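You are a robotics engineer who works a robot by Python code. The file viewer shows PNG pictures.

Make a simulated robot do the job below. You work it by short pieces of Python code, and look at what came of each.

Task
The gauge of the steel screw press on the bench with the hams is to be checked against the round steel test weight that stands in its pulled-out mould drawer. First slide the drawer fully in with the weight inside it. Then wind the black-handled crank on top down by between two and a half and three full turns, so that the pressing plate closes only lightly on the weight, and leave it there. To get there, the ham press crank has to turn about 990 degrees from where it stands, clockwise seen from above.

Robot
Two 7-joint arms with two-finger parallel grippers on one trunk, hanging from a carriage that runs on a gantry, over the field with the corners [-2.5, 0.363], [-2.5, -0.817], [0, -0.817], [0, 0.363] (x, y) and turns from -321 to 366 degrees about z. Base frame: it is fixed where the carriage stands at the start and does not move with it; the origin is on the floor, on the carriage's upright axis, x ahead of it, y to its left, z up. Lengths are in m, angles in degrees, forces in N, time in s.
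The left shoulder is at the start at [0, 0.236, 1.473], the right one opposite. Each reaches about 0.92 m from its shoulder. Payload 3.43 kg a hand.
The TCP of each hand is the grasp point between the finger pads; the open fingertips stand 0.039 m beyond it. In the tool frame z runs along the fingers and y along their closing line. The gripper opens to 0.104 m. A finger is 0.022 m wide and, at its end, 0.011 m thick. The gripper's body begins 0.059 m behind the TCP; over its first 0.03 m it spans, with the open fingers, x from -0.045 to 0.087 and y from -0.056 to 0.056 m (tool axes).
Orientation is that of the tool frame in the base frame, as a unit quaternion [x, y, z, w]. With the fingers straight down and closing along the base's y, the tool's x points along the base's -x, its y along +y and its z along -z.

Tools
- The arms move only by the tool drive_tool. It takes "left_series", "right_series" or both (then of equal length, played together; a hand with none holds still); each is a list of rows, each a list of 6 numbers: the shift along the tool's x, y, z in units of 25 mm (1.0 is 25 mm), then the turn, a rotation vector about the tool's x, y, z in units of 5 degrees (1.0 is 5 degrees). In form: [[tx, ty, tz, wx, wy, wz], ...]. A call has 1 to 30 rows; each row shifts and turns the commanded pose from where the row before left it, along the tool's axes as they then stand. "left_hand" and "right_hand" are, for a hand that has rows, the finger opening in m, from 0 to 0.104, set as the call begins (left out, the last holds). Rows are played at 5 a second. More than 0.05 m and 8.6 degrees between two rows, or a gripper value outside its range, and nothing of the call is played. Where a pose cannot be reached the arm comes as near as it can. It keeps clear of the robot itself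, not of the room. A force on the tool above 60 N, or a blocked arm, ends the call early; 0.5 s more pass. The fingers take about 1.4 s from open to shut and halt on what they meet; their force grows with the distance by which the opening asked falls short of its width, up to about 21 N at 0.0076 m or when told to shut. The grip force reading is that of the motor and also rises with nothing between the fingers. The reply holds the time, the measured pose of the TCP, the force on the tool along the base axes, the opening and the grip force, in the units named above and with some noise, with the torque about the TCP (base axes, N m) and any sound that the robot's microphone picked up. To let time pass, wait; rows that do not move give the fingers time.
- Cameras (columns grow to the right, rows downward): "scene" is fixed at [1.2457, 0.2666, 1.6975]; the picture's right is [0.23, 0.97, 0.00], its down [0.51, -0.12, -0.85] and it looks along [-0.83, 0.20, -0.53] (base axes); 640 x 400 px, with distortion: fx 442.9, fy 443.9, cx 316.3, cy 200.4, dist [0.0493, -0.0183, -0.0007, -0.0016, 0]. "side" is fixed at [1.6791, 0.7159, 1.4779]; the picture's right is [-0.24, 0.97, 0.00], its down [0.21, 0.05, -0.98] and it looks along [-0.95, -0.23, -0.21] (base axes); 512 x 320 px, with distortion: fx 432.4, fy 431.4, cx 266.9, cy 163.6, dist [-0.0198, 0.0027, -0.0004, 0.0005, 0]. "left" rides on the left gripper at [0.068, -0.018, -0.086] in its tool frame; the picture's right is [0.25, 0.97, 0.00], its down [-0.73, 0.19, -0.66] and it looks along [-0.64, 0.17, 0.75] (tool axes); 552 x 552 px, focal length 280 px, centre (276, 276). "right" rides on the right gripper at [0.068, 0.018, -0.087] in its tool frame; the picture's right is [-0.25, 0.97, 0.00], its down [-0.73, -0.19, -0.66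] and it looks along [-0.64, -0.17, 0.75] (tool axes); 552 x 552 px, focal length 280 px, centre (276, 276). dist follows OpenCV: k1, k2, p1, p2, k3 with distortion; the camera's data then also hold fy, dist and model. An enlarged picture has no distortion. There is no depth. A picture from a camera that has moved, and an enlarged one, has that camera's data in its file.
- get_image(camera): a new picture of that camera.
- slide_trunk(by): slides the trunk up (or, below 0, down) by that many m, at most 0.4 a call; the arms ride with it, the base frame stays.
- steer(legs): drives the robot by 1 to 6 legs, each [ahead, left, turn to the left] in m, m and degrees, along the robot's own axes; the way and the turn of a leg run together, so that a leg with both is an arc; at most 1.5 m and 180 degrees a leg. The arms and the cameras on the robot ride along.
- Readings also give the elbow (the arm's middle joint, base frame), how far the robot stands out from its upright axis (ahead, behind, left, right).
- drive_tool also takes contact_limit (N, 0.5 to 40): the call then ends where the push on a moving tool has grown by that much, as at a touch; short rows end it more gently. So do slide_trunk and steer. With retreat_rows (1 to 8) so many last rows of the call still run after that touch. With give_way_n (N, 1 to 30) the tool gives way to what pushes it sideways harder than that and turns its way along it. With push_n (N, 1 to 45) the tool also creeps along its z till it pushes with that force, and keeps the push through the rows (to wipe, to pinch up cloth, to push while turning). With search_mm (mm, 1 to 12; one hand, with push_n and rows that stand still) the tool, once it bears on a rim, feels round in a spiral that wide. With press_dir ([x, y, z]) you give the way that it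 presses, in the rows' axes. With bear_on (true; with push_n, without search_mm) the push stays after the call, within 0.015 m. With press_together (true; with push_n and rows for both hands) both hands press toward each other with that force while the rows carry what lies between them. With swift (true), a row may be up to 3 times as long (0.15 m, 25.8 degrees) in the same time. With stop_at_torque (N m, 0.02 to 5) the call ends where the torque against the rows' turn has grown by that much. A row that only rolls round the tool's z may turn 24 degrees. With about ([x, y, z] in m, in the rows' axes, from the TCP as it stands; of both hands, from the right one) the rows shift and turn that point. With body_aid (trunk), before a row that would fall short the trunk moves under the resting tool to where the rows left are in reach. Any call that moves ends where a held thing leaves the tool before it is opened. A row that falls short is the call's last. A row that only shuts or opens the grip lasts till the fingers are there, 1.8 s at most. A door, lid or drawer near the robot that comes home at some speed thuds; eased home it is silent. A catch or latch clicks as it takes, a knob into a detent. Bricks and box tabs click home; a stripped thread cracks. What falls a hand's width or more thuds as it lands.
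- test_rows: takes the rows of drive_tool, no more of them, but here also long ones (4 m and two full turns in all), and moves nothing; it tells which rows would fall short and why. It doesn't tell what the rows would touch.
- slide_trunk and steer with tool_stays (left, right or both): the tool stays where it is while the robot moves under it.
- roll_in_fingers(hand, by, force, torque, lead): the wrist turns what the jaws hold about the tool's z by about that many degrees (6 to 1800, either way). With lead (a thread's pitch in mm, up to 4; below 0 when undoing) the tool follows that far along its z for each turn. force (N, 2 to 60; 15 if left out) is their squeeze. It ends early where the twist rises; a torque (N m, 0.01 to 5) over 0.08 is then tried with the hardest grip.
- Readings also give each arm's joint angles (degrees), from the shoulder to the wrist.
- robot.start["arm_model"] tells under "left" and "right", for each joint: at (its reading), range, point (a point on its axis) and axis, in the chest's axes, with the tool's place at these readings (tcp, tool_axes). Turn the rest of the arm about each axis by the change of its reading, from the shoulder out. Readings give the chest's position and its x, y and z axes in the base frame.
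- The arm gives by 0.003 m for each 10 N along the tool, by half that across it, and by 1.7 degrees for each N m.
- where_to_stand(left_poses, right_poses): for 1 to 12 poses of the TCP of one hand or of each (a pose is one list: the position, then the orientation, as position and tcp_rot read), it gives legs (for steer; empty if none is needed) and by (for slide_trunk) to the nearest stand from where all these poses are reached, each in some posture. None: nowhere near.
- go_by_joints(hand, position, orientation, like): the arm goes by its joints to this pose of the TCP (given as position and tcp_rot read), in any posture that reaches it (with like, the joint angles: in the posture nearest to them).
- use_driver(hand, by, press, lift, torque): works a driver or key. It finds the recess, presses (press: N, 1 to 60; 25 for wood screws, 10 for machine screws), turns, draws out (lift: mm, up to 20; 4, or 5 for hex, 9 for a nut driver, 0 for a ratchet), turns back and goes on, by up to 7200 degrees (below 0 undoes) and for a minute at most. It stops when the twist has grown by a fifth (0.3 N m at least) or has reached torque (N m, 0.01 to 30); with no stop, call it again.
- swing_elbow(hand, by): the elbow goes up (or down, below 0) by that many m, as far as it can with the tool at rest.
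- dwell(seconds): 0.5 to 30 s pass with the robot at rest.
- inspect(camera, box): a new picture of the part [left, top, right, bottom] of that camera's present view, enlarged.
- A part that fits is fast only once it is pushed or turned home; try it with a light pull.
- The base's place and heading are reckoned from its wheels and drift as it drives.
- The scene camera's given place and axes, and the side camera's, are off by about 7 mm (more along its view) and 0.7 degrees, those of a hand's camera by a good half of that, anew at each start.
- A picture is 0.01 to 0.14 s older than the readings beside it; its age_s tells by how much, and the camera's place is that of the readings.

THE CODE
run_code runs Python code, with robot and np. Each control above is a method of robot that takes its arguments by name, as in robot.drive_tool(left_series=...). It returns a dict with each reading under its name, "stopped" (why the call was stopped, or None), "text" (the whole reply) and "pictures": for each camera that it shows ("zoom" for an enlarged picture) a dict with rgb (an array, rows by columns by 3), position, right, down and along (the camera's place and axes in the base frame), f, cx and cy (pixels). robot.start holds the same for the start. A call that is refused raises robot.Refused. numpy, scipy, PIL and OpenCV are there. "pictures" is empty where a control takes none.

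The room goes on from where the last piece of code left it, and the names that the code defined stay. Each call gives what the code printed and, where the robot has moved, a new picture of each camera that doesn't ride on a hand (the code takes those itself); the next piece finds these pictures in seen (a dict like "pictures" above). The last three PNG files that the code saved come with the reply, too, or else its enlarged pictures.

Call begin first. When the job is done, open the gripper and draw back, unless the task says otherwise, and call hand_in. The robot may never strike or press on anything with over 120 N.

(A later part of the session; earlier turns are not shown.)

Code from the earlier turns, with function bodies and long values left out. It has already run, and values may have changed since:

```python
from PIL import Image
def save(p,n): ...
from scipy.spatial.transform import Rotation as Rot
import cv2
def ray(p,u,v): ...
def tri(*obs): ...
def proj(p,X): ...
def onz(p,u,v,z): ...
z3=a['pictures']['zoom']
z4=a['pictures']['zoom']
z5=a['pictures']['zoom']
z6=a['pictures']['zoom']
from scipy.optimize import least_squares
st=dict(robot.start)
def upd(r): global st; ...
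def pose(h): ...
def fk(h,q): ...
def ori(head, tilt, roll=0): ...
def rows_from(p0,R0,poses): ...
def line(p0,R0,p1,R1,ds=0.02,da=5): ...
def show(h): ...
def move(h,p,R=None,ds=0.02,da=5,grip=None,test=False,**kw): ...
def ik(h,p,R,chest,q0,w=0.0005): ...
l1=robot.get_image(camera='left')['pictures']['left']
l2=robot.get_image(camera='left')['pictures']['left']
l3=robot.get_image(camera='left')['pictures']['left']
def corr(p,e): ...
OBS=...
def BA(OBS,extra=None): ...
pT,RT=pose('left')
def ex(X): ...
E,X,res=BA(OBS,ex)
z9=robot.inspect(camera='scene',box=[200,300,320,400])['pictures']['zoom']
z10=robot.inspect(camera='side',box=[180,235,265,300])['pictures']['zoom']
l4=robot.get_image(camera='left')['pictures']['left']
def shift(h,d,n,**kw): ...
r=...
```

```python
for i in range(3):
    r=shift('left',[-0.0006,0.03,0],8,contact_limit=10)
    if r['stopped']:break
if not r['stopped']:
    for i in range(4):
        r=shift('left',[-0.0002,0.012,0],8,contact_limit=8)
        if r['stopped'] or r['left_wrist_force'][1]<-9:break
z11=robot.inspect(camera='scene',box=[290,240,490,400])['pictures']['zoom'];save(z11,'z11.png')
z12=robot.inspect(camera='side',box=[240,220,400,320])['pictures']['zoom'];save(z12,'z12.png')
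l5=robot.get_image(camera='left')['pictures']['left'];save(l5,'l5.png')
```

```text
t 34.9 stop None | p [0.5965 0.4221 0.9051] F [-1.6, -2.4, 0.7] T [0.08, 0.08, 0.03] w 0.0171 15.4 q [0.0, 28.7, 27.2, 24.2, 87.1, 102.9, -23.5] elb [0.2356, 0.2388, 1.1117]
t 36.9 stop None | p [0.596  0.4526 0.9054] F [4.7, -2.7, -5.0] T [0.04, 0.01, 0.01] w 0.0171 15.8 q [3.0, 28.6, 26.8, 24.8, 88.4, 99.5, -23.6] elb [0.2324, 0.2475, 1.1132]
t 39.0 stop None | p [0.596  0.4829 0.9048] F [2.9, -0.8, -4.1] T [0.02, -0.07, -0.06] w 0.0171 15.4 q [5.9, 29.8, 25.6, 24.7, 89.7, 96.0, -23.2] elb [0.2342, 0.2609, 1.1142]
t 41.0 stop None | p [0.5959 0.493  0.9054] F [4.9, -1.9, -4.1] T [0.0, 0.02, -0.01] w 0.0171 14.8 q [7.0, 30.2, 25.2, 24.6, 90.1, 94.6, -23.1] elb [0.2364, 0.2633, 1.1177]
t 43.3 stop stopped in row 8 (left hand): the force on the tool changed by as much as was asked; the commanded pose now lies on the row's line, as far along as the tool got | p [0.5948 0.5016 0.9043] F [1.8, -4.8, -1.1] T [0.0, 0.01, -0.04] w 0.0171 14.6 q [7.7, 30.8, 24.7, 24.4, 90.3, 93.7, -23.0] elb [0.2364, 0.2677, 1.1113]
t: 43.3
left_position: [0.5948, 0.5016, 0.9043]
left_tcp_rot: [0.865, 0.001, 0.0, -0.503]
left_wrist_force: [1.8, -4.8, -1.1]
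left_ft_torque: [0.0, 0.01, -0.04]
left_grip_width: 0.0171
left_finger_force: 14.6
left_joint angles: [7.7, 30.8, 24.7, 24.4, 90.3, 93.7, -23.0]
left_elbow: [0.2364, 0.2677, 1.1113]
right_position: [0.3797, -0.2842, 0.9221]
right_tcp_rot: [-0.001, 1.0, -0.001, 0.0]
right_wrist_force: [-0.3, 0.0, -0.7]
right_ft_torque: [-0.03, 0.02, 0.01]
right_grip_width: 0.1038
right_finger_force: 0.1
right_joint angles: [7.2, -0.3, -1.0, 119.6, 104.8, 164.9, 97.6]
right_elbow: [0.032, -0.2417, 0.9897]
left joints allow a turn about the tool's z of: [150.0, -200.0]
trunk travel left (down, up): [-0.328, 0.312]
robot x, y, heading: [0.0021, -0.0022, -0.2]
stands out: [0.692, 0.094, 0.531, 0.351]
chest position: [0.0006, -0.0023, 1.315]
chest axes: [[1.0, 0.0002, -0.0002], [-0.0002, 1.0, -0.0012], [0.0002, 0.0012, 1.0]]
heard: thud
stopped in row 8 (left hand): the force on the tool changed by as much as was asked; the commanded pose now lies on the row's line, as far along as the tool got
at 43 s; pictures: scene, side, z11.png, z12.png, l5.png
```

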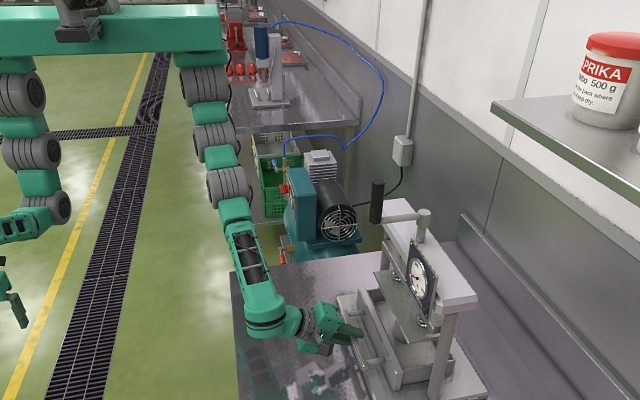

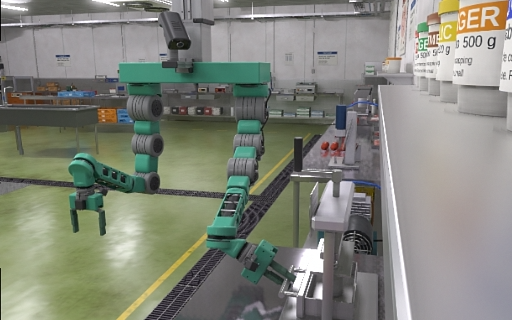

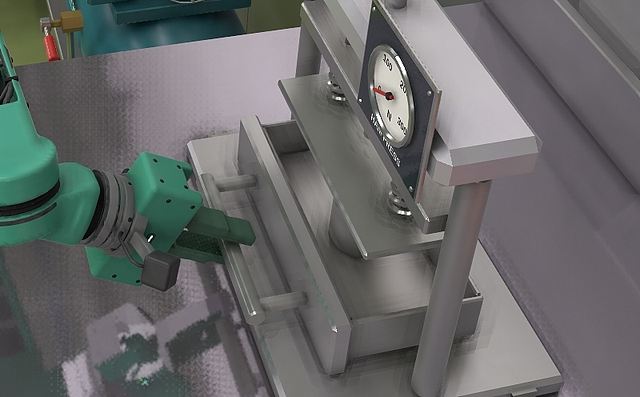

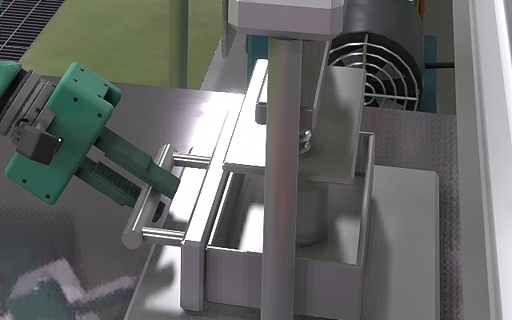

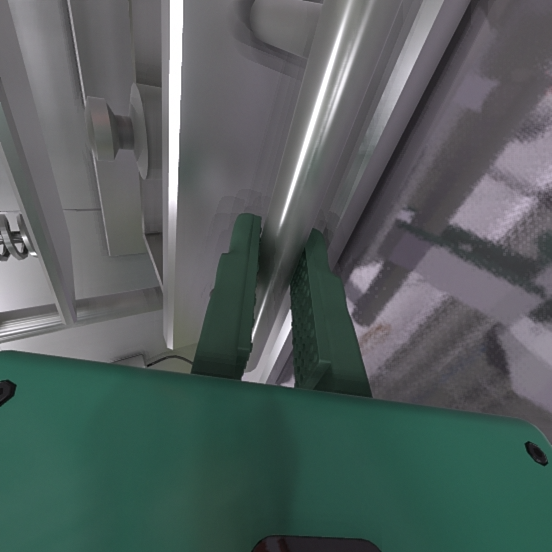

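```python
r=shift('left',[0,0.003,0],6,contact_limit=10)
r=upd(robot.dwell(seconds=0.6));show('left')
```

```text
t 44.7 stop None | p [0.5948 0.5016 0.9043] F [3.8, -7.2, -3.3] T [0.01, -0.03, 0.06] w 0.0171 15.5 q [7.7, 30.7, 24.8, 24.5, 90.4, 93.7, -23.0] elb [0.2353, 0.2669, 1.1121]
t 45.3 stop None | p [0.5948 0.5016 0.9043] F [4.2, -7.7, -3.7] T [-0.02, -0.02, -0.01] w 0.0171 15.1 q [7.7, 30.7, 24.8, 24.5, 90.4, 93.7, -23.0] elb [0.2353, 0.2669, 1.1121]
at 45 s; pictures: scene, side
```

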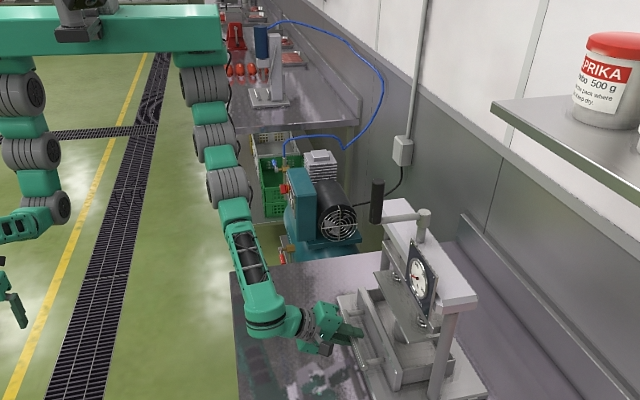

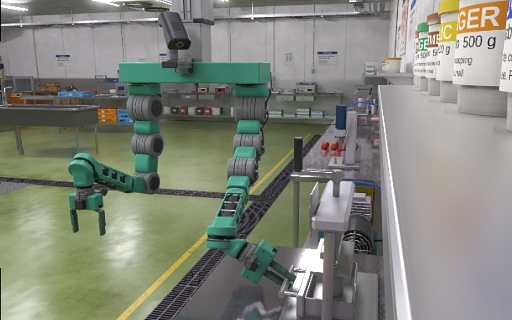

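```python
r=shift('left',[0,-0.002,0],2)
r=upd(robot.drive_tool(left_series=[[0]*6]*4,left_hand=0.034));show('left')
r=upd(robot.drive_tool(left_series=[[0,0,-0.2,0,0,0]]*8,contact_limit=5));show('left')
l6=robot.get_image(camera='left')['pictures']['left'];save(l6,'l6.png')
r=shift('left',[0,-0.08,0.06],6)
z13=robot.inspect(camera='scene',box=[290,240,490,400])['pictures']['zoom'];save(z13,'z13.png')
z14=robot.inspect(camera='side',box=[240,220,400,320])['pictures']['zoom'];save(z14,'z14.png')
# crank posture study
for ch in ([0,0,1.55],[0,0.1,1.55],[0,0,1.62]):
  for head in (30,45,60,75):
    q=np.array([20,16,15,79,146,55,5.]);Q=[];El=[];W=[];em=0
    for a in range(-90,-451,-30):
        p=np.array([.595+.1*np.cos(np.radians(a)),.633+.1*np.sin(np.radians(a)),1.275])
        q,e=ik('left',p,ori(head,25),np.array(ch),q);Q.append(q);em=max(em,e);pts=fk('left',q)[2]+ch;El.append(pts[3]);W.append(pts[5])
    Q=np.array(Q);print(ch,head,round(em,4),Q.min(0).round(),Q.max(0).round(),np.array(El).min(0),np.array(W).max(0))
```

```text
t 45.9 stop None | p [0.5948 0.5016 0.9043] F [2.3, -6.3, -1.9] T [0.02, 0.01, 0.0] w 0.0171 15.3 q [7.7, 30.8, 24.6, 24.4, 90.4, 93.7, -23.0] elb [0.2351, 0.2695, 1.1157]
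t 48.1 stop None | p [0.5963 0.5019 0.9048] F [-0.4, -0.2, 0.4] T [-0.04, 0.01, -0.03] w 0.0339 0.1 q [7.6, 31.3, 24.2, 24.1, 90.3, 93.8, -22.8] elb [0.2368, 0.2672, 1.1177]
t 50.1 stop None | p [0.5955 0.4657 0.9262] F [-0.7, -0.3, -0.5] T [0.0, -0.02, 0.02] w 0.0339 0.0 q [4.4, 26.3, 30.0, 27.2, 88.4, 99.9, -27.3] elb [0.2256, 0.2509, 1.1095]
t 51.8 stop None | p [0.5949 0.3894 0.9863] F [0.0, 0.4, 0.0] T [-0.01, -0.01, 0.04] w 0.0339 0.0 q [-3.2, 21.3, 40.0, 30.4, 81.6, 114.7, -37.8] elb [0.2199, 0.2246, 1.1207]
[0, 0, 1.55] 30 0.0542 [ 24.  -2. -13.  67. 158.  43. -23.] [ 40.  48.  17. 118. 164.  65.  -7.] [0.0589 0.2728 1.2302] [0.5309 0.5948 1.383 ]
[0, 0, 1.55] 45 0.0 [ 19.  -3.   5.  54. 133.  43.  -8.] [ 40.  41.  17. 101. 160.  63.  19.] [0.0598 0.2687 1.2412] [0.5576 0.5956 1.3657]
[0, 0, 1.55] 60 0.0 [ 14.   1.   1.  46. 112.  52.  14.] [ 35.  49.  16.  96. 134.  75.  40.] [0.082  0.2688 1.246 ] [0.5978 0.5647 1.3657]
[0, 0, 1.55] 75 0.0008 [ 11.   9. -13.  19.  96.  61.  27.] [ 31.  75.  14.  89. 114.  90.  66.] [0.1159 0.2707 1.2563] [0.6447 0.5453 1.3659]
[0, 0.1, 1.55] 30 0.0229 [ 13. -13. -13.  82. 144.  49. -19.] [ 35.  37.  19. 125. 164.  63.   4.] [0.0149 0.3425 1.224 ] [0.5267 0.6193 1.3729]
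[0, 0.1, 1.55] 45 0.0 [  7. -10.   9.  66. 121.  53.   1.] [ 31.  29.  18. 108. 148.  72.  24.] [0.0301 0.3448 1.2356] [0.5576 0.5956 1.3657]
[0, 0.1, 1.55] 60 0.0 [  3.  -3.   5.  59. 102.  64.  19.] [ 26.  37.  16. 103. 124.  86.  39.] [0.0587 0.3437 1.2385] [0.5978 0.5647 1.3657]
[0, 0.1, 1.55] 75 0.0 [ 1.  4. -0. 43. 87. 77. 28.] [ 22.  51.  16.  95. 105. 102.  52.] [0.0954 0.3389 1.2481] [0.6447 0.5453 1.3657]
[0, 0, 1.62] 30 0.0617 [ 24. -23. -13.   2. 158.  13. -15.] [ 39.  46.  88. 111. 164.  51.  12.] [0.043  0.2635 1.2964] [0.5313 0.5898 1.3789]
[0, 0, 1.62] 45 0.0 [ 19.  -3.  -2.  46. 131.  32.  -3.] [ 40.  44.  12.  96. 162.  53.  30.] [0.0458 0.2618 1.3046] [0.5576 0.5956 1.3657]
[0, 0, 1.62] 60 0.0 [ 14.  -0.  -5.  34. 110.  43.  23.] [ 35.  54.  14.  91. 132.  67.  56.] [0.0679 0.2646 1.31  ] [0.5978 0.5647 1.3657]
[0, 0, 1.62] 75 0.0667 [ 10.   8. -26.   2.  82.  54.  38.] [ 31.  86.  11.  84. 111.  83.  88.] [0.1034 0.268  1.3186] [0.6313 0.5452 1.3724]
at 52 s; pictures: scene, side, l6.png, z13.png, z14.png
```

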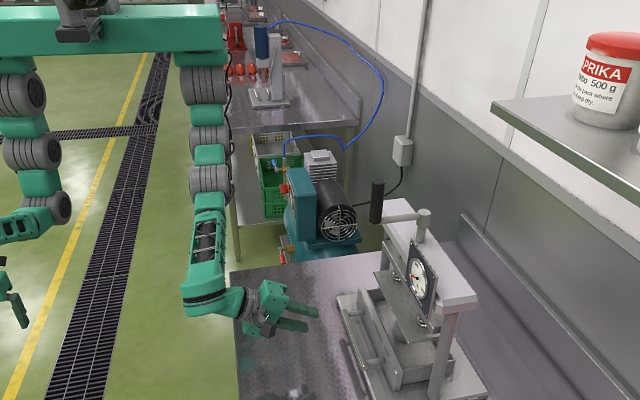

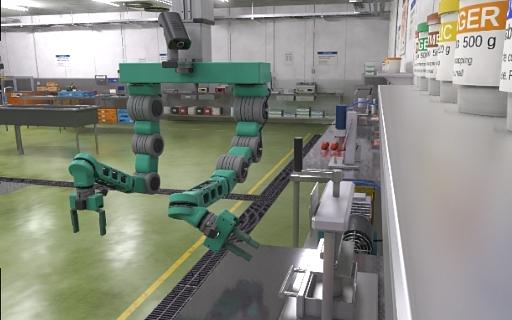

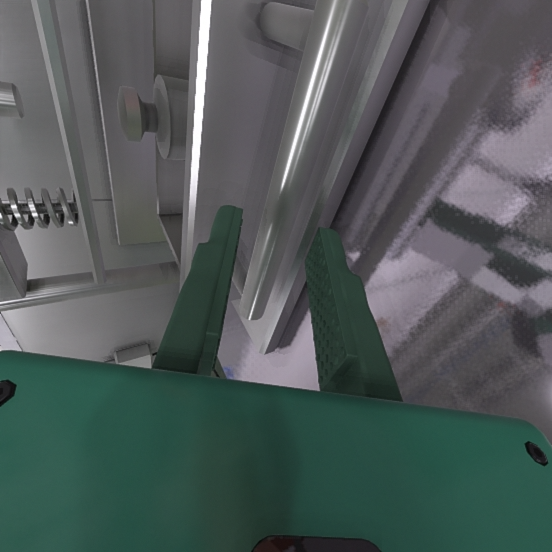

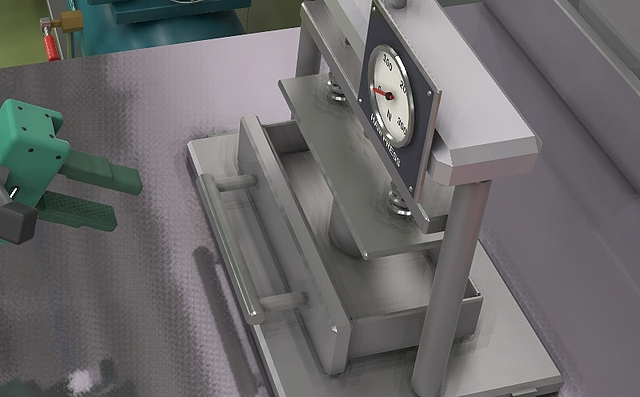

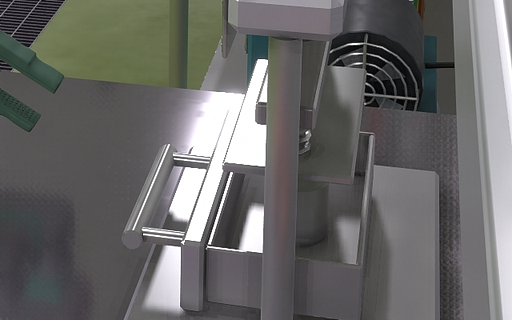

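```python
r=upd(robot.slide_trunk(by=0.235));show('left');print(st['chest position'])
Rc=ori(60,20);zc=Rc.apply([0,0,1])
H=np.array([0.596,0.532,1.268])
move('left',H-0.13*zc,Rc,test=True)
move('left',H-0.13*zc,Rc,grip=0.07)
l7=robot.get_image(camera='left')['pictures']['left'];save(l7,'l7.png')
```

```text
t 55.2 stop None | p [0.595  0.3879 1.2196] F [0.1, -1.2, 0.2] T [0.0, 0.03, -0.04] w 0.0339 0.1 q [-3.2, 20.8, 42.3, 28.1, 81.7, 114.5, -37.4] elb [0.2177, 0.2227, 1.3566]
[-0.0003, 0.0002, 1.5461]
every row is in reach
t 59.0 stop None | p [0.5348 0.4291 1.311 ] F [0.0, -0.3, -0.3] T [0.01, 0.01, -0.02] w 0.07 0.1 q [2.6, -16.3, 48.1, 81.3, 99.4, 83.5, 31.5] elb [0.0713, 0.2409, 1.2731]
at 59 s; pictures: scene, side, l7.png
```

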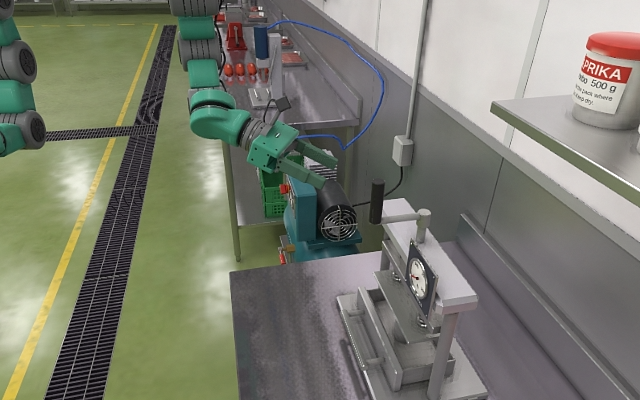

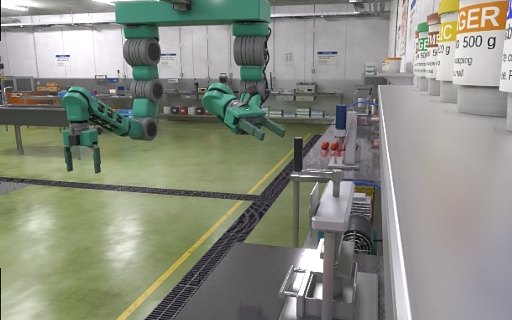

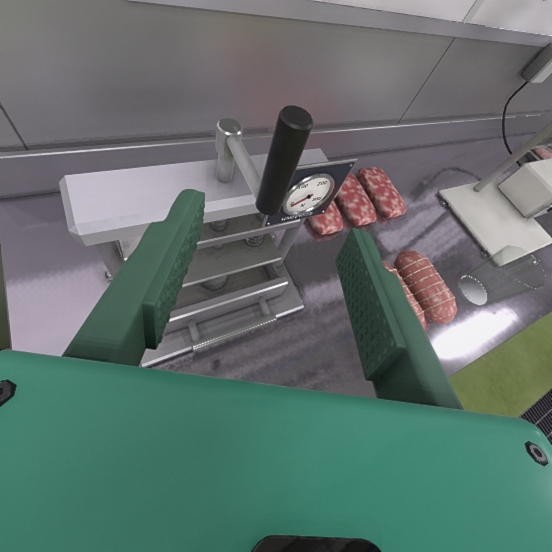

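```python
zz=robot.inspect(camera='left',box=[200,90,360,250])['pictures']['zoom'];save(zz,'zz.png')
OBS2=OBS+[(2,l7,'H',296,116),(2,l7,'C',229,126)]
E,X,res=BA(OBS2,ex);print(E);print(X);print(res[-10:].round(1))
print(np.linalg.norm((X['H']-X['C'])[:2]),np.degrees(np.arctan2(*(X['H']-X['C'])[1::-1])))
```

```text
[[ 0.0012  0.0017 -0.0077 -0.0044 -0.0043 -0.0082]
 [-0.0009 -0.0018 -0.0044 -0.0016 -0.0024  0.0066]
 [-0.0013 -0.0021 -0.0041  0.0003 -0.0053  0.0008]]
{'A': array([0.5182, 0.3036, 0.9048]), 'B': array([0.6811, 0.3052, 0.9047]), 'C': array([0.5972, 0.6339, 1.2235]), 'D': array([0.4836, 0.4901, 0.9249]), 'E': array([0.7157, 0.4904, 0.9232]), 'H': array([0.5974, 0.533 , 1.3048]), 'T': array([0.5983, 0.3169, 0.9269]), 'W': array([0.6009, 0.4316, 0.9586])}
[-0.6  0.4  0.2  0.4  0.1  0.2 -0.1  0.4  0.6 -0.3]
0.10091503986575055 -89.88744946102385
at 59 s; pictures: zz.png
```

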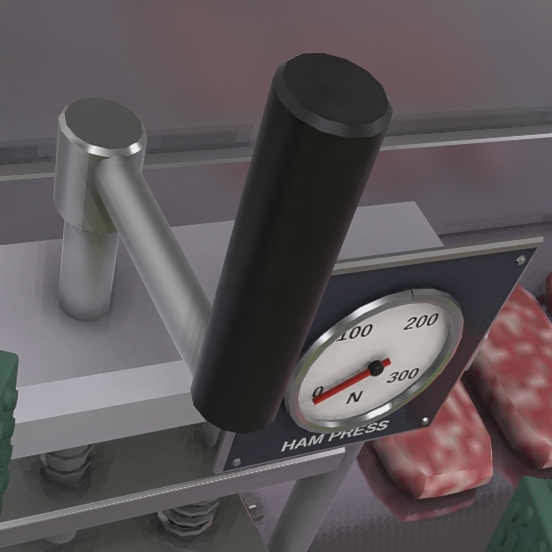

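```python
H=np.array([0.598,0.533,1.27]);C=np.array([0.598,0.633])
move('left',H-0.06*zc,Rc,ds=0.01)
move('left',H+0.005*zc,Rc,ds=0.005,contact_limit=5)
l8=robot.get_image(camera='left')['pictures']['left'];save(l8,'l8.png')
print(proj(corr(l8,E[2]),[H[0],H[1],1.3048]))
za=robot.inspect(camera='scene',box=[290,130,470,260])['pictures']['zoom'];save(za,'za.png')
zb=robot.inspect(camera='side',box=[230,100,390,200])['pictures']['zoom'];save(zb,'zb.png')
```

```text
t 60.8 stop None | p [0.5678 0.4838 1.2923] F [0.3, 0.1, 1.1] T [0.0, 0.02, 0.0] w 0.07 0.1 q [9.0, -7.7, 44.0, 72.8, 104.3, 74.6, 34.2] elb [0.106, 0.2529, 1.2782]
t 64.1 stop None | p [0.6025 0.5383 1.2671] F [0.1, 0.6, 0.6] T [-0.01, -0.01, 0.01] w 0.07 0.1 q [14.2, 2.5, 38.5, 62.8, 107.9, 65.9, 38.7] elb [0.1381, 0.2679, 1.287]
[309.7435 224.5425]
at 64 s; pictures: scene, side, l8.png, za.png, zb.png
```

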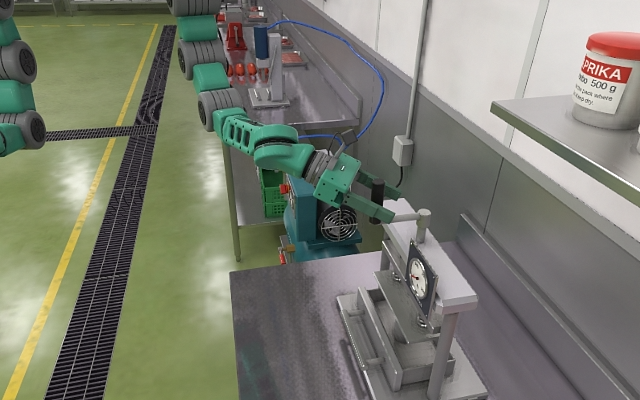

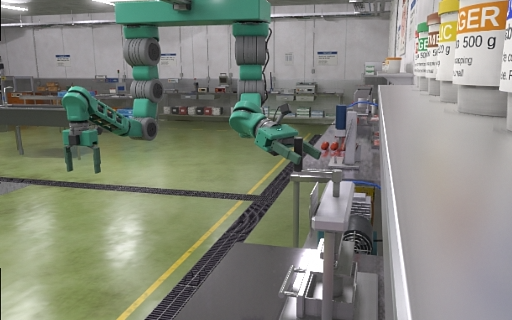

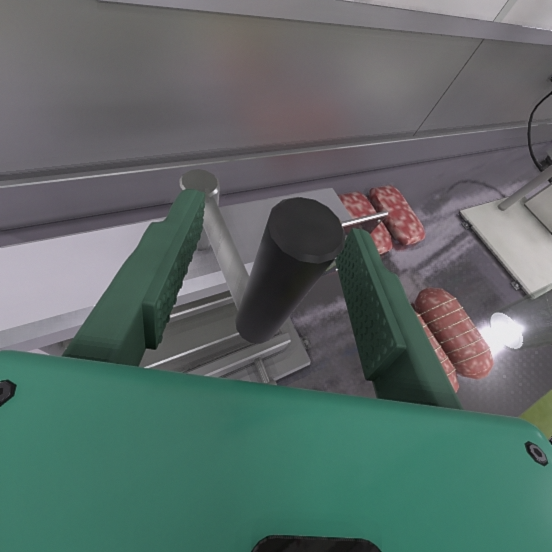

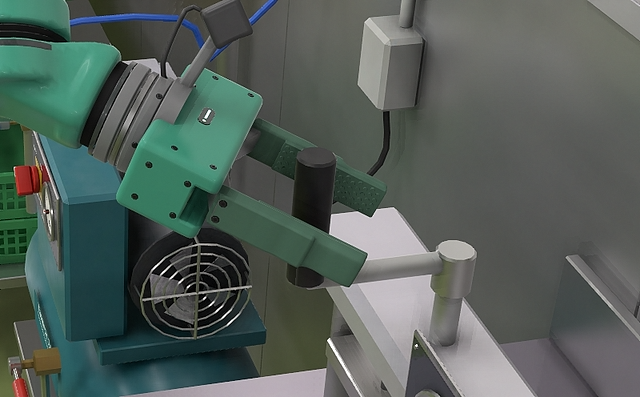

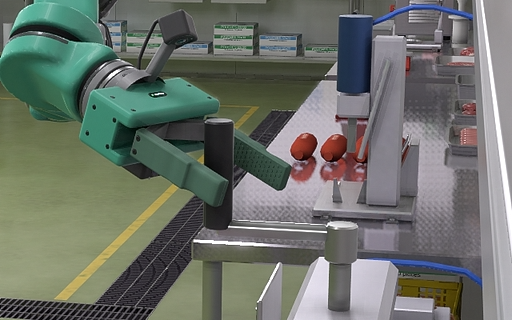

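```python
r=upd(robot.drive_tool(left_series=[[0]*6]*6,left_hand=0.0));show('left')
r=upd(robot.dwell(seconds=0.5));show('left')
g0=robot.inspect(camera='left',box=[220,170,380,330])['pictures']['zoom'];save(g0,'g0.png')
p,R=pose('left');up=R.inv().apply([0,0,1])
r=upd(robot.drive_tool(left_series=[[0,0,0]+list(map(float,up*0.4))]*5+[[0]*6]*3,about=[0,0,-0.005]));show('left')
g1=robot.inspect(camera='left',box=[220,170,380,330])['pictures']['zoom'];save(g1,'g1.png')
r=upd(robot.drive_tool(left_series=[[0,0,0]+list(map(float,-up*0.4))]*5+[[0]*6]*3,about=[0,0,-0.005]));show('left')
```

```text
t 66.7 stop None | p [0.6029 0.5378 1.2668] F [1.5, -0.9, 0.1] T [-0.05, -0.05, -0.02] w 0.0234 20.4 q [14.1, 2.6, 38.4, 62.7, 107.7, 66.1, 38.9] elb [0.1381, 0.2679, 1.287]
t 67.2 stop None | p [0.6029 0.5378 1.2668] F [2.6, -1.7, 0.7] T [-0.07, -0.01, 0.07] w 0.0234 21.1 q [14.1, 2.6, 38.4, 62.7, 107.7, 66.1, 38.9] elb [0.1381, 0.2679, 1.287]
t 68.9 stop None | p [0.6028 0.5379 1.2669] F [1.0, 0.7, -1.7] T [0.01, -0.03, -0.35] w 0.0223 20.9 q [11.9, 9.1, 36.0, 56.9, 97.4, 76.8, 44.0] elb [0.1652, 0.2687, 1.3]
t 70.6 stop None | p [0.5999 0.5371 1.2667] F [-1.3, 1.4, -1.6] T [-0.01, 0.0, 0.31] w 0.0229 20.9 q [14.0, 3.0, 38.3, 62.5, 107.2, 67.2, 38.9] elb [0.139, 0.2703, 1.287]
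at 71 s; pictures: scene, side, g0.png, g1.png
```

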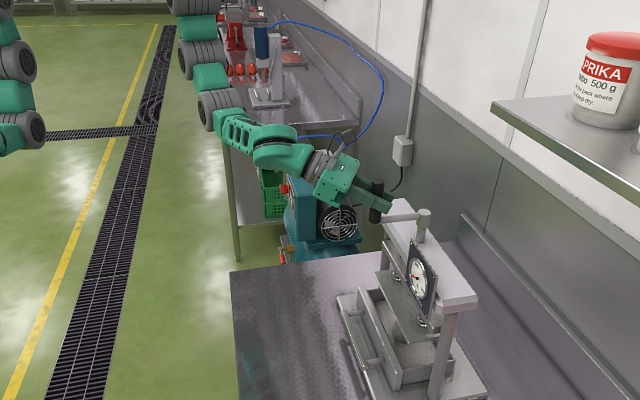

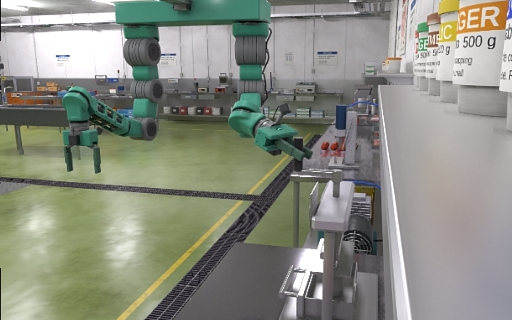

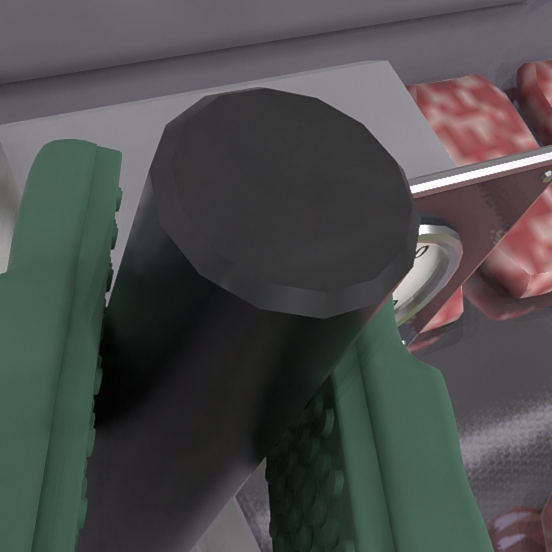

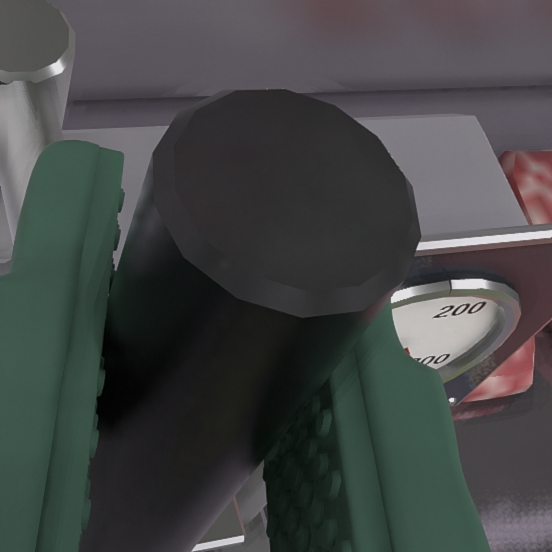

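```python
ang=-90.0;RAD=0.10
def cpt(a): return np.array([RAD*np.cos(np.radians(a)),RAD*np.sin(np.radians(a)),0])
LOG=[];TH=[]
def htop(img):
    g=cv2.GaussianBlur(img.astype(np.float32),(0,0),1.2)
    m=((g.max(2)<75)&(g.max(2)-g.min(2)<14)).astype(np.uint8);m[:90]=0;m[375:]=0;m[:,:220]=0;m[:,380:]=0
    m=cv2.morphologyEx(m,cv2.MORPH_OPEN,cv2.getStructuringElement(cv2.MORPH_ELLIPSE,(21,21)))
    ys,xs=np.nonzero(m)
    return None if len(ys)==0 else int(ys.min())
def crank(da,step=3.0,adj=(0,0,0),lim=20,**kw):
    global ang
    n=int(round(abs(da)/step));A=ang-np.linspace(0,da,n+1)
    rows=[list(map(float,np.r_[Rc.inv().apply(cpt(A[i+1])-cpt(A[i])+np.array(adj)/n)/0.025,0,0,0])) for i in range(n)]
    r=upd(robot.drive_tool(left_series=rows,contact_limit=lim,**kw))
    if r['stopped']: print(r['text'])
    else: ang=A[-1]
    im=robot.get_image(camera='left')['pictures']['left'];TH.append(im['rgb'][120:400,150:430])
    p,R=pose('left');F=np.array(r['left_wrist_force']);u=cpt(ang)/RAD;t=np.array([u[1],-u[0],0])
    h=p-0.005*zc;d=h[:2]-C
    LOG.append((ang,p,F))
    heard=[l for l in r['text'].split('\n') if 'heard' in l]
    print('turned %.0f'%(-90-ang),'hand ang %.1f r %.4f z %.4f'%(np.degrees(np.arctan2(d[1],d[0])),np.linalg.norm(d),p[2]),'Frad %.1f Ftan %.1f Fz %.1f'%(F@u,F@t,F[2]),'T',r['left_ft_torque'],'w',r['left_grip_width'],'top',htop(im['rgb']),'q',np.round(r['left_joint angles']),'chz',r['chest position'][2],heard)
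    return r
def montage(n,name='m.png',cols=3):
    T=TH[-n:];T=T+[np.zeros_like(T[0])]*(-len(T)%cols)
    Image.fromarray(np.vstack([np.hstack(T[i:i+cols]) for i in range(0,len(T),cols)])).save(name)
print(htop(robot.get_image(camera='left')['pictures']['left']['rgb']))
for i in range(3):
    r=crank(30)
    if r['stopped'] or np.linalg.norm(r['left_wrist_force'])>18:break
montage(3)
zb=robot.inspect(camera='side',box=[230,100,390,200])['pictures']['zoom'];save(zb,'zb.png')
```

```text
197
turned 30 hand ang -117.1 r 0.1006 z 1.2690 Frad 3.3 Ftan -5.3 Fz -0.5 T [0.03, 0.0, -0.18] w 0.0237 top 194 q [ 17.  -8.  42.  72. 112.  65.  35.] chz 1.5461 []
turned 60 hand ang -146.8 r 0.0991 z 1.2687 Frad -2.0 Ftan -7.0 Fz -0.1 T [-0.01, 0.01, -0.35] w 0.0229 top 199 q [ 23. -13.  43.  76. 118.  60.  30.] chz 1.5461 []
turned 90 hand ang -176.9 r 0.0967 z 1.2695 Frad -2.4 Ftan -4.5 Fz -2.8 T [0.07, 0.02, -0.05] w 0.0238 top 206 q [ 29. -10.  43.  74. 124.  56.  27.] chz 1.5461 []
at 78 s; pictures: scene, side, m.png, zb.png
```

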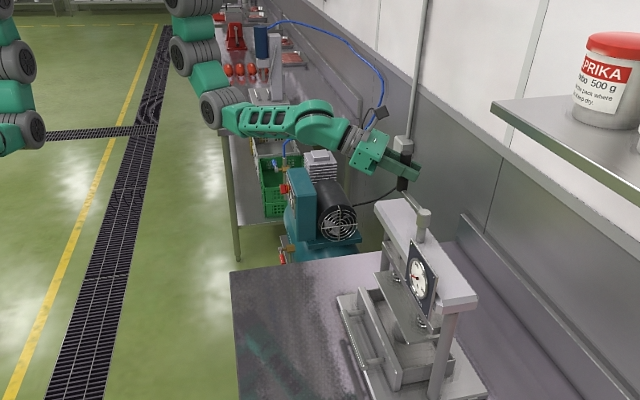

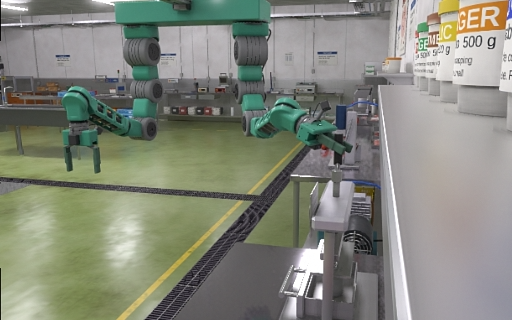

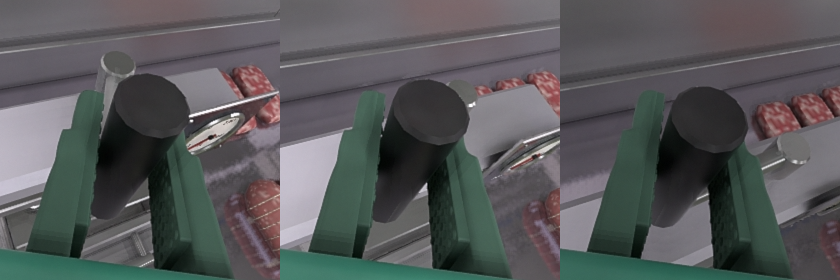

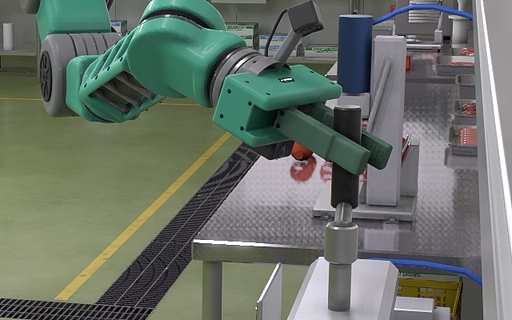

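```python
for i in range(3):
    r=crank(30,lim=15)
    if r['stopped'] or np.linalg.norm(r['left_wrist_force'])>18:break
montage(3)
zb=robot.inspect(camera='side',box=[260,70,420,200])['pictures']['zoom'];save(zb,'zb.png')
za=robot.inspect(camera='scene',box=[370,70,570,250])['pictures']['zoom'];save(za,'za.png')
```

```text
turned 120 hand ang 150.6 r 0.0981 z 1.2695 Frad -0.5 Ftan -5.7 Fz 0.0 T [0.06, 0.05, -0.18] w 0.0238 top 219 q [ 34.  -2.  41.  67. 129.  51.  25.] chz 1.5461 []
turned 150 hand ang 120.4 r 0.1038 z 1.2696 Frad 10.1 Ftan -5.6 Fz -1.0 T [0.01, -0.11, -0.25] w 0.0222 top 233 q [ 35.  10.  36.  56. 130.  47.  28.] chz 1.5475 []
turned 180 hand ang 91.2 r 0.1085 z 1.2703 Frad 18.4 Ftan -5.3 Fz -4.5 T [-0.03, -0.09, -0.19] w 0.0236 top 231 q [ 34.  26.  28.  44. 125.  44.  35.] chz 1.5449 []
at 86 s; pictures: scene, side, m.png, zb.png, za.png
```

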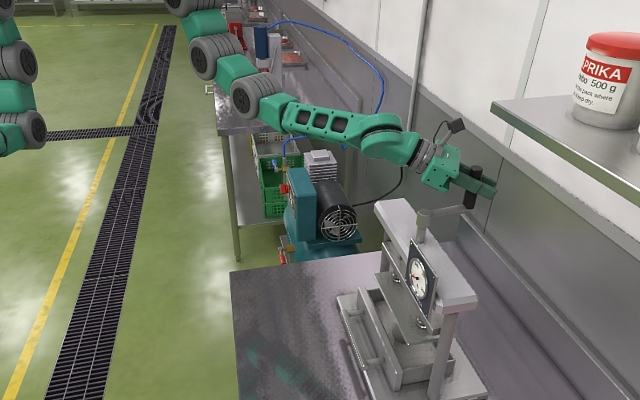

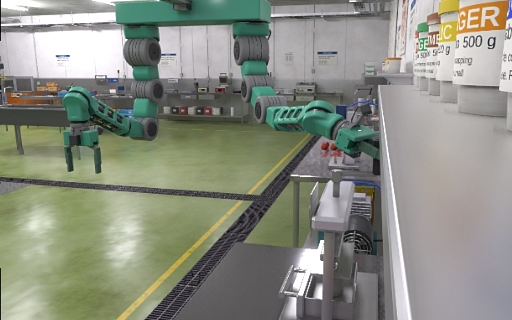

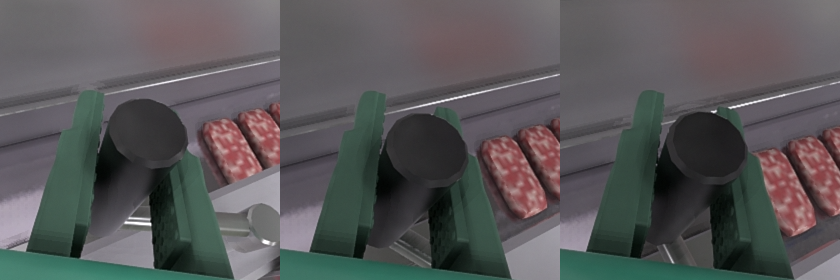

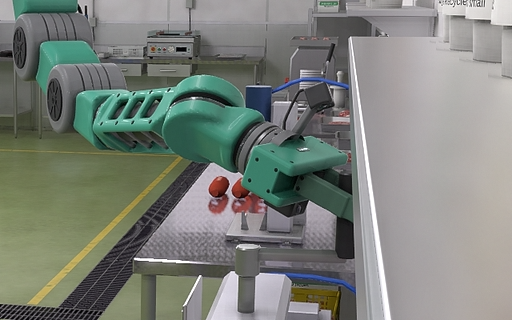

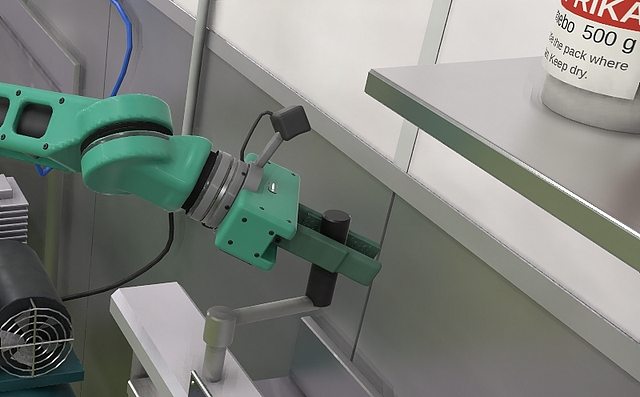

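```python
zh=np.array([zc[0],zc[1],0]);zh/=np.linalg.norm(zh)
cam=corr(robot.get_image(camera='left')['pictures']['left'],E[2]);p,R=pose('left')
ss=np.linspace(-0.02,0.04,25)
tops=[min(proj(cam,np.r_[(p-s*zh)[:2],1.3048]+0.011*np.array([np.cos(a),np.sin(a),0]))[1] for a in np.linspace(0,6.28,36)) for s in ss]
print(np.c_[ss,tops][::3].T)
def seat(top): return float(np.interp(top,tops,ss))
print(seat(197),seat(231))
def true_ang(top):
    p,R=pose('left');d=(p-seat(top)*zh)[:2]-C;a=np.degrees(np.arctan2(d[1],d[0]))
    return ang+(a-ang+180)%360-180,np.linalg.norm(d)
last_top=231
print(true_ang(last_top))
def step(da,lim=15):
    global ang,last_top
    u=cpt(ang)/RAD;F=np.array(st['left_wrist_force'])
    adj=np.clip((F@u)/3500,-0.004,0.004)*u+np.array([0,0,np.clip(F[2]/8000,-0.001,0.001)])
    n=max(2,int(round(da/3)));A=ang-np.linspace(0,da,n+1)
    rows=[list(map(float,np.r_[Rc.inv().apply(cpt(A[i+1])-cpt(A[i])+adj/n)/0.025,0,0,0])) for i in range(n)]
    r=upd(robot.drive_tool(left_series=rows,contact_limit=lim))
    if r['stopped']: print(r['stopped'])
    im=robot.get_image(camera='left')['pictures']['left'];TH.append(im['rgb'][120:400,150:430])
    t=htop(im['rgb'])
    ok=t is not None and abs(t-last_top)<25
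    if ok:last_top=t
    ang=A[-1];ang,rad=true_ang(last_top)
    p,R=pose('left');F=np.array(r['left_wrist_force']);u=cpt(ang)/RAD;tg=np.array([u[1],-u[0],0])
    heard=[l for l in r['text'].split('\n') if 'heard' in l]
    print('turned %.1f r %.4f z %.4f'%(-90-ang,rad,p[2]),'Fr %.1f Ft %.1f Fz %.1f'%(F@u,F@tg,F[2]),'Tz',r['left_ft_torque'][2],'w',r['left_grip_width'],'top',t,'seat %.1f'%(1000*seat(last_top)),'dR %.1f'%np.degrees((R*Rc.inv()).magnitude()),np.round(r['left_joint angles']).astype(int),heard)
    return ok and not r['stopped'] and np.linalg.norm(F)<22 and -0.008<seat(last_top)<0.028
ang=true_ang(last_top)[0]
for i in range(9):
    if not step(15):break
montage(9)
```

```text
[[ -0.02    -0.0125  -0.005    0.0025   0.01     0.0175   0.025    0.0325   0.04  ]
 [150.4444 164.6123 179.9186 196.5061 214.5102 234.0522 255.4508 278.9839 304.9876]]
0.0027113493631764985 0.01636248262529441
(np.float64(-265.3016955352782), np.float64(0.09866119462251151))
turned 191.7 r 0.1003 z 1.2698 Fr 3.5 Ft -6.6 Fz -0.7 Tz -0.43 w 0.0223 top 225 seat 14.1 dR 0.4 [ 32  33  23  39 122  42  40] []
turned 207.9 r 0.0997 z 1.2705 Fr 3.2 Ft -4.6 Fz 0.4 Tz -0.28 w 0.0242 top 226 seat 14.5 dR 0.2 [ 30  40  18  34 118  42  46] []
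turned 222.2 r 0.0995 z 1.2708 Fr 0.1 Ft -4.2 Fz -1.2 Tz -0.15 w 0.0237 top 227 seat 14.9 dR 0.1 [ 28  46  13  30 113  43  51] []
turned 237.0 r 0.1011 z 1.2710 Fr -1.6 Ft -7.2 Fz -0.2 Tz -0.48 w 0.0224 top 227 seat 14.9 dR 0.4 [ 26  49  11  28 110  43  54] []
turned 251.6 r 0.1017 z 1.2715 Fr -2.7 Ft -4.3 Fz 2.1 Tz -0.31 w 0.0241 top 229 seat 15.6 dR 0.1 [ 24  50  10  28 108  46  56] []
turned 266.3 r 0.1013 z 1.2705 Fr 1.4 Ft -3.7 Fz -0.8 Tz -0.06 w 0.0236 top 222 seat 12.9 dR 0.1 [ 22  47  12  31 107  49  54] []
turned 278.5 r 0.1027 z 1.2707 Fr -2.3 Ft -6.9 Fz -2.0 Tz -0.36 w 0.0225 top 217 seat 11.0 dR 0.4 [ 20  41  16  35 107  52  52] []
turned 291.9 r 0.1019 z 1.2719 Fr -5.6 Ft -4.9 Fz -0.2 Tz -0.33 w 0.0236 top 212 seat 9.0 dR 0.1 [ 18  36  19  39 107  56  49] []
turned 306.1 r 0.1019 z 1.2707 Fr -5.8 Ft -3.8 Fz -0.4 Tz -0.12 w 0.0236 top 205 seat 6.1 dR 0.2 [ 16  29  23  45 107  60  46] []
at 99 s; pictures: scene, side, m.png
```

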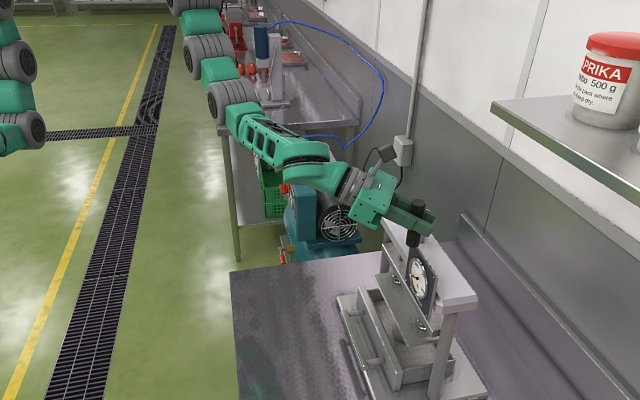

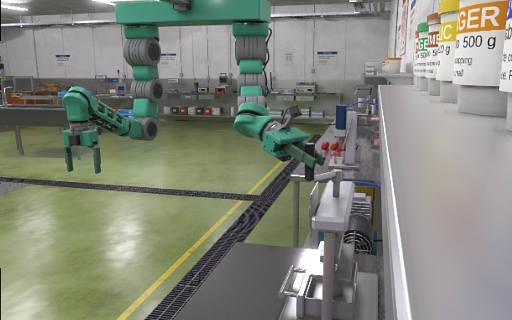

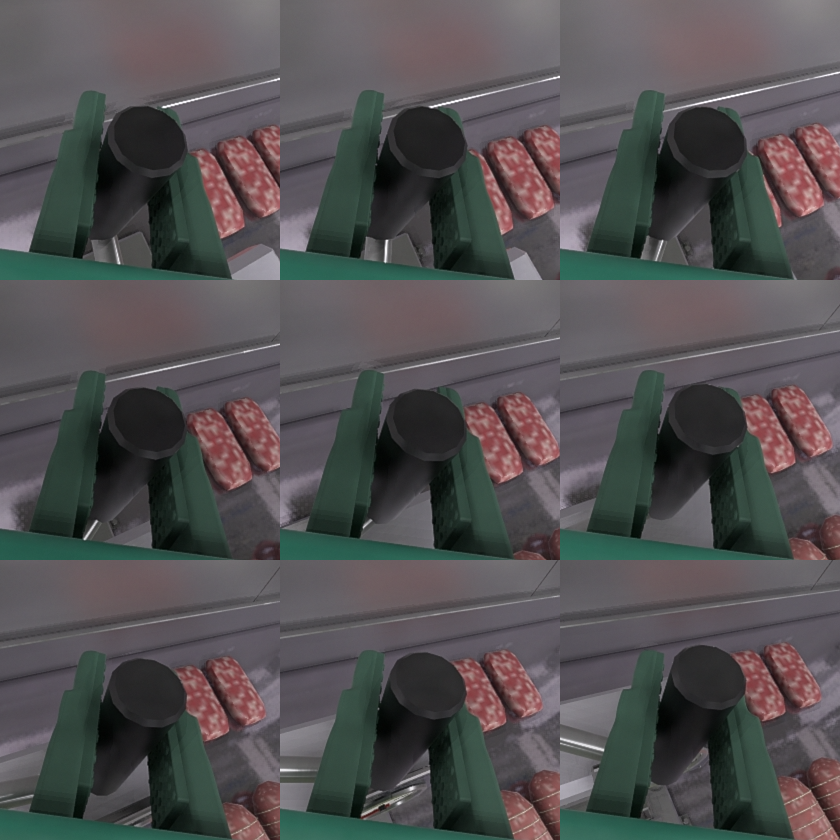

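```python
for i in range(7):
    if not step(15):break
montage(6)
za=robot.inspect(camera='scene',box=[290,240,490,400])['pictures']['zoom'];save(za,'za.png')
zb=robot.inspect(camera='side',box=[240,220,400,320])['pictures']['zoom'];save(zb,'zb.png')
```

```text
turned 320.2 r 0.1028 z 1.2707 Fr 0.8 Ft -1.7 Fz 0.3 Tz 0.04 w 0.0223 top 199 seat 3.6 dR 0.3 [ 15  22  27  51 106  63  44] []
turned 333.6 r 0.1011 z 1.2707 Fr 0.3 Ft -4.4 Fz 1.0 Tz -0.22 w 0.0236 top 194 seat 1.4 dR 0.3 [ 14  15  30  57 107  65  41] []
turned 347.9 r 0.1013 z 1.2719 Fr 3.6 Ft -4.3 Fz -0.1 Tz -0.19 w 0.0241 top 185 seat -2.6 dR 0.1 [ 13   8  33  63 107  67  39] []
turned 361.1 r 0.1005 z 1.2698 Fr 4.8 Ft -4.4 Fz 1.7 Tz -0.06 w 0.0227 top 181 seat -4.5 dR 0.2 [ 14   2  35  69 108  68  37] []
turned 375.5 r 0.1005 z 1.2706 Fr 1.1 Ft -6.0 Fz -0.2 Tz -0.37 w 0.0233 top 178 seat -5.9 dR 0.4 [ 15  -3  36  74 110  68  35] []
turned 390.4 r 0.1001 z 1.2707 Fr 2.9 Ft -5.4 Fz 1.3 Tz -0.19 w 0.0239 top 177 seat -6.4 dR 0.1 [ 17  -8  38  78 112  67  33] []
turned 405.6 r 0.1008 z 1.2722 Fr 0.7 Ft -3.5 Fz 1.2 Tz -0.08 w 0.023 top 173 seat -8.3 dR 0.1 [ 19 -11  38  81 114  65  31] []
at 110 s; pictures: scene, side, m.png, za.png, zb.png
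```

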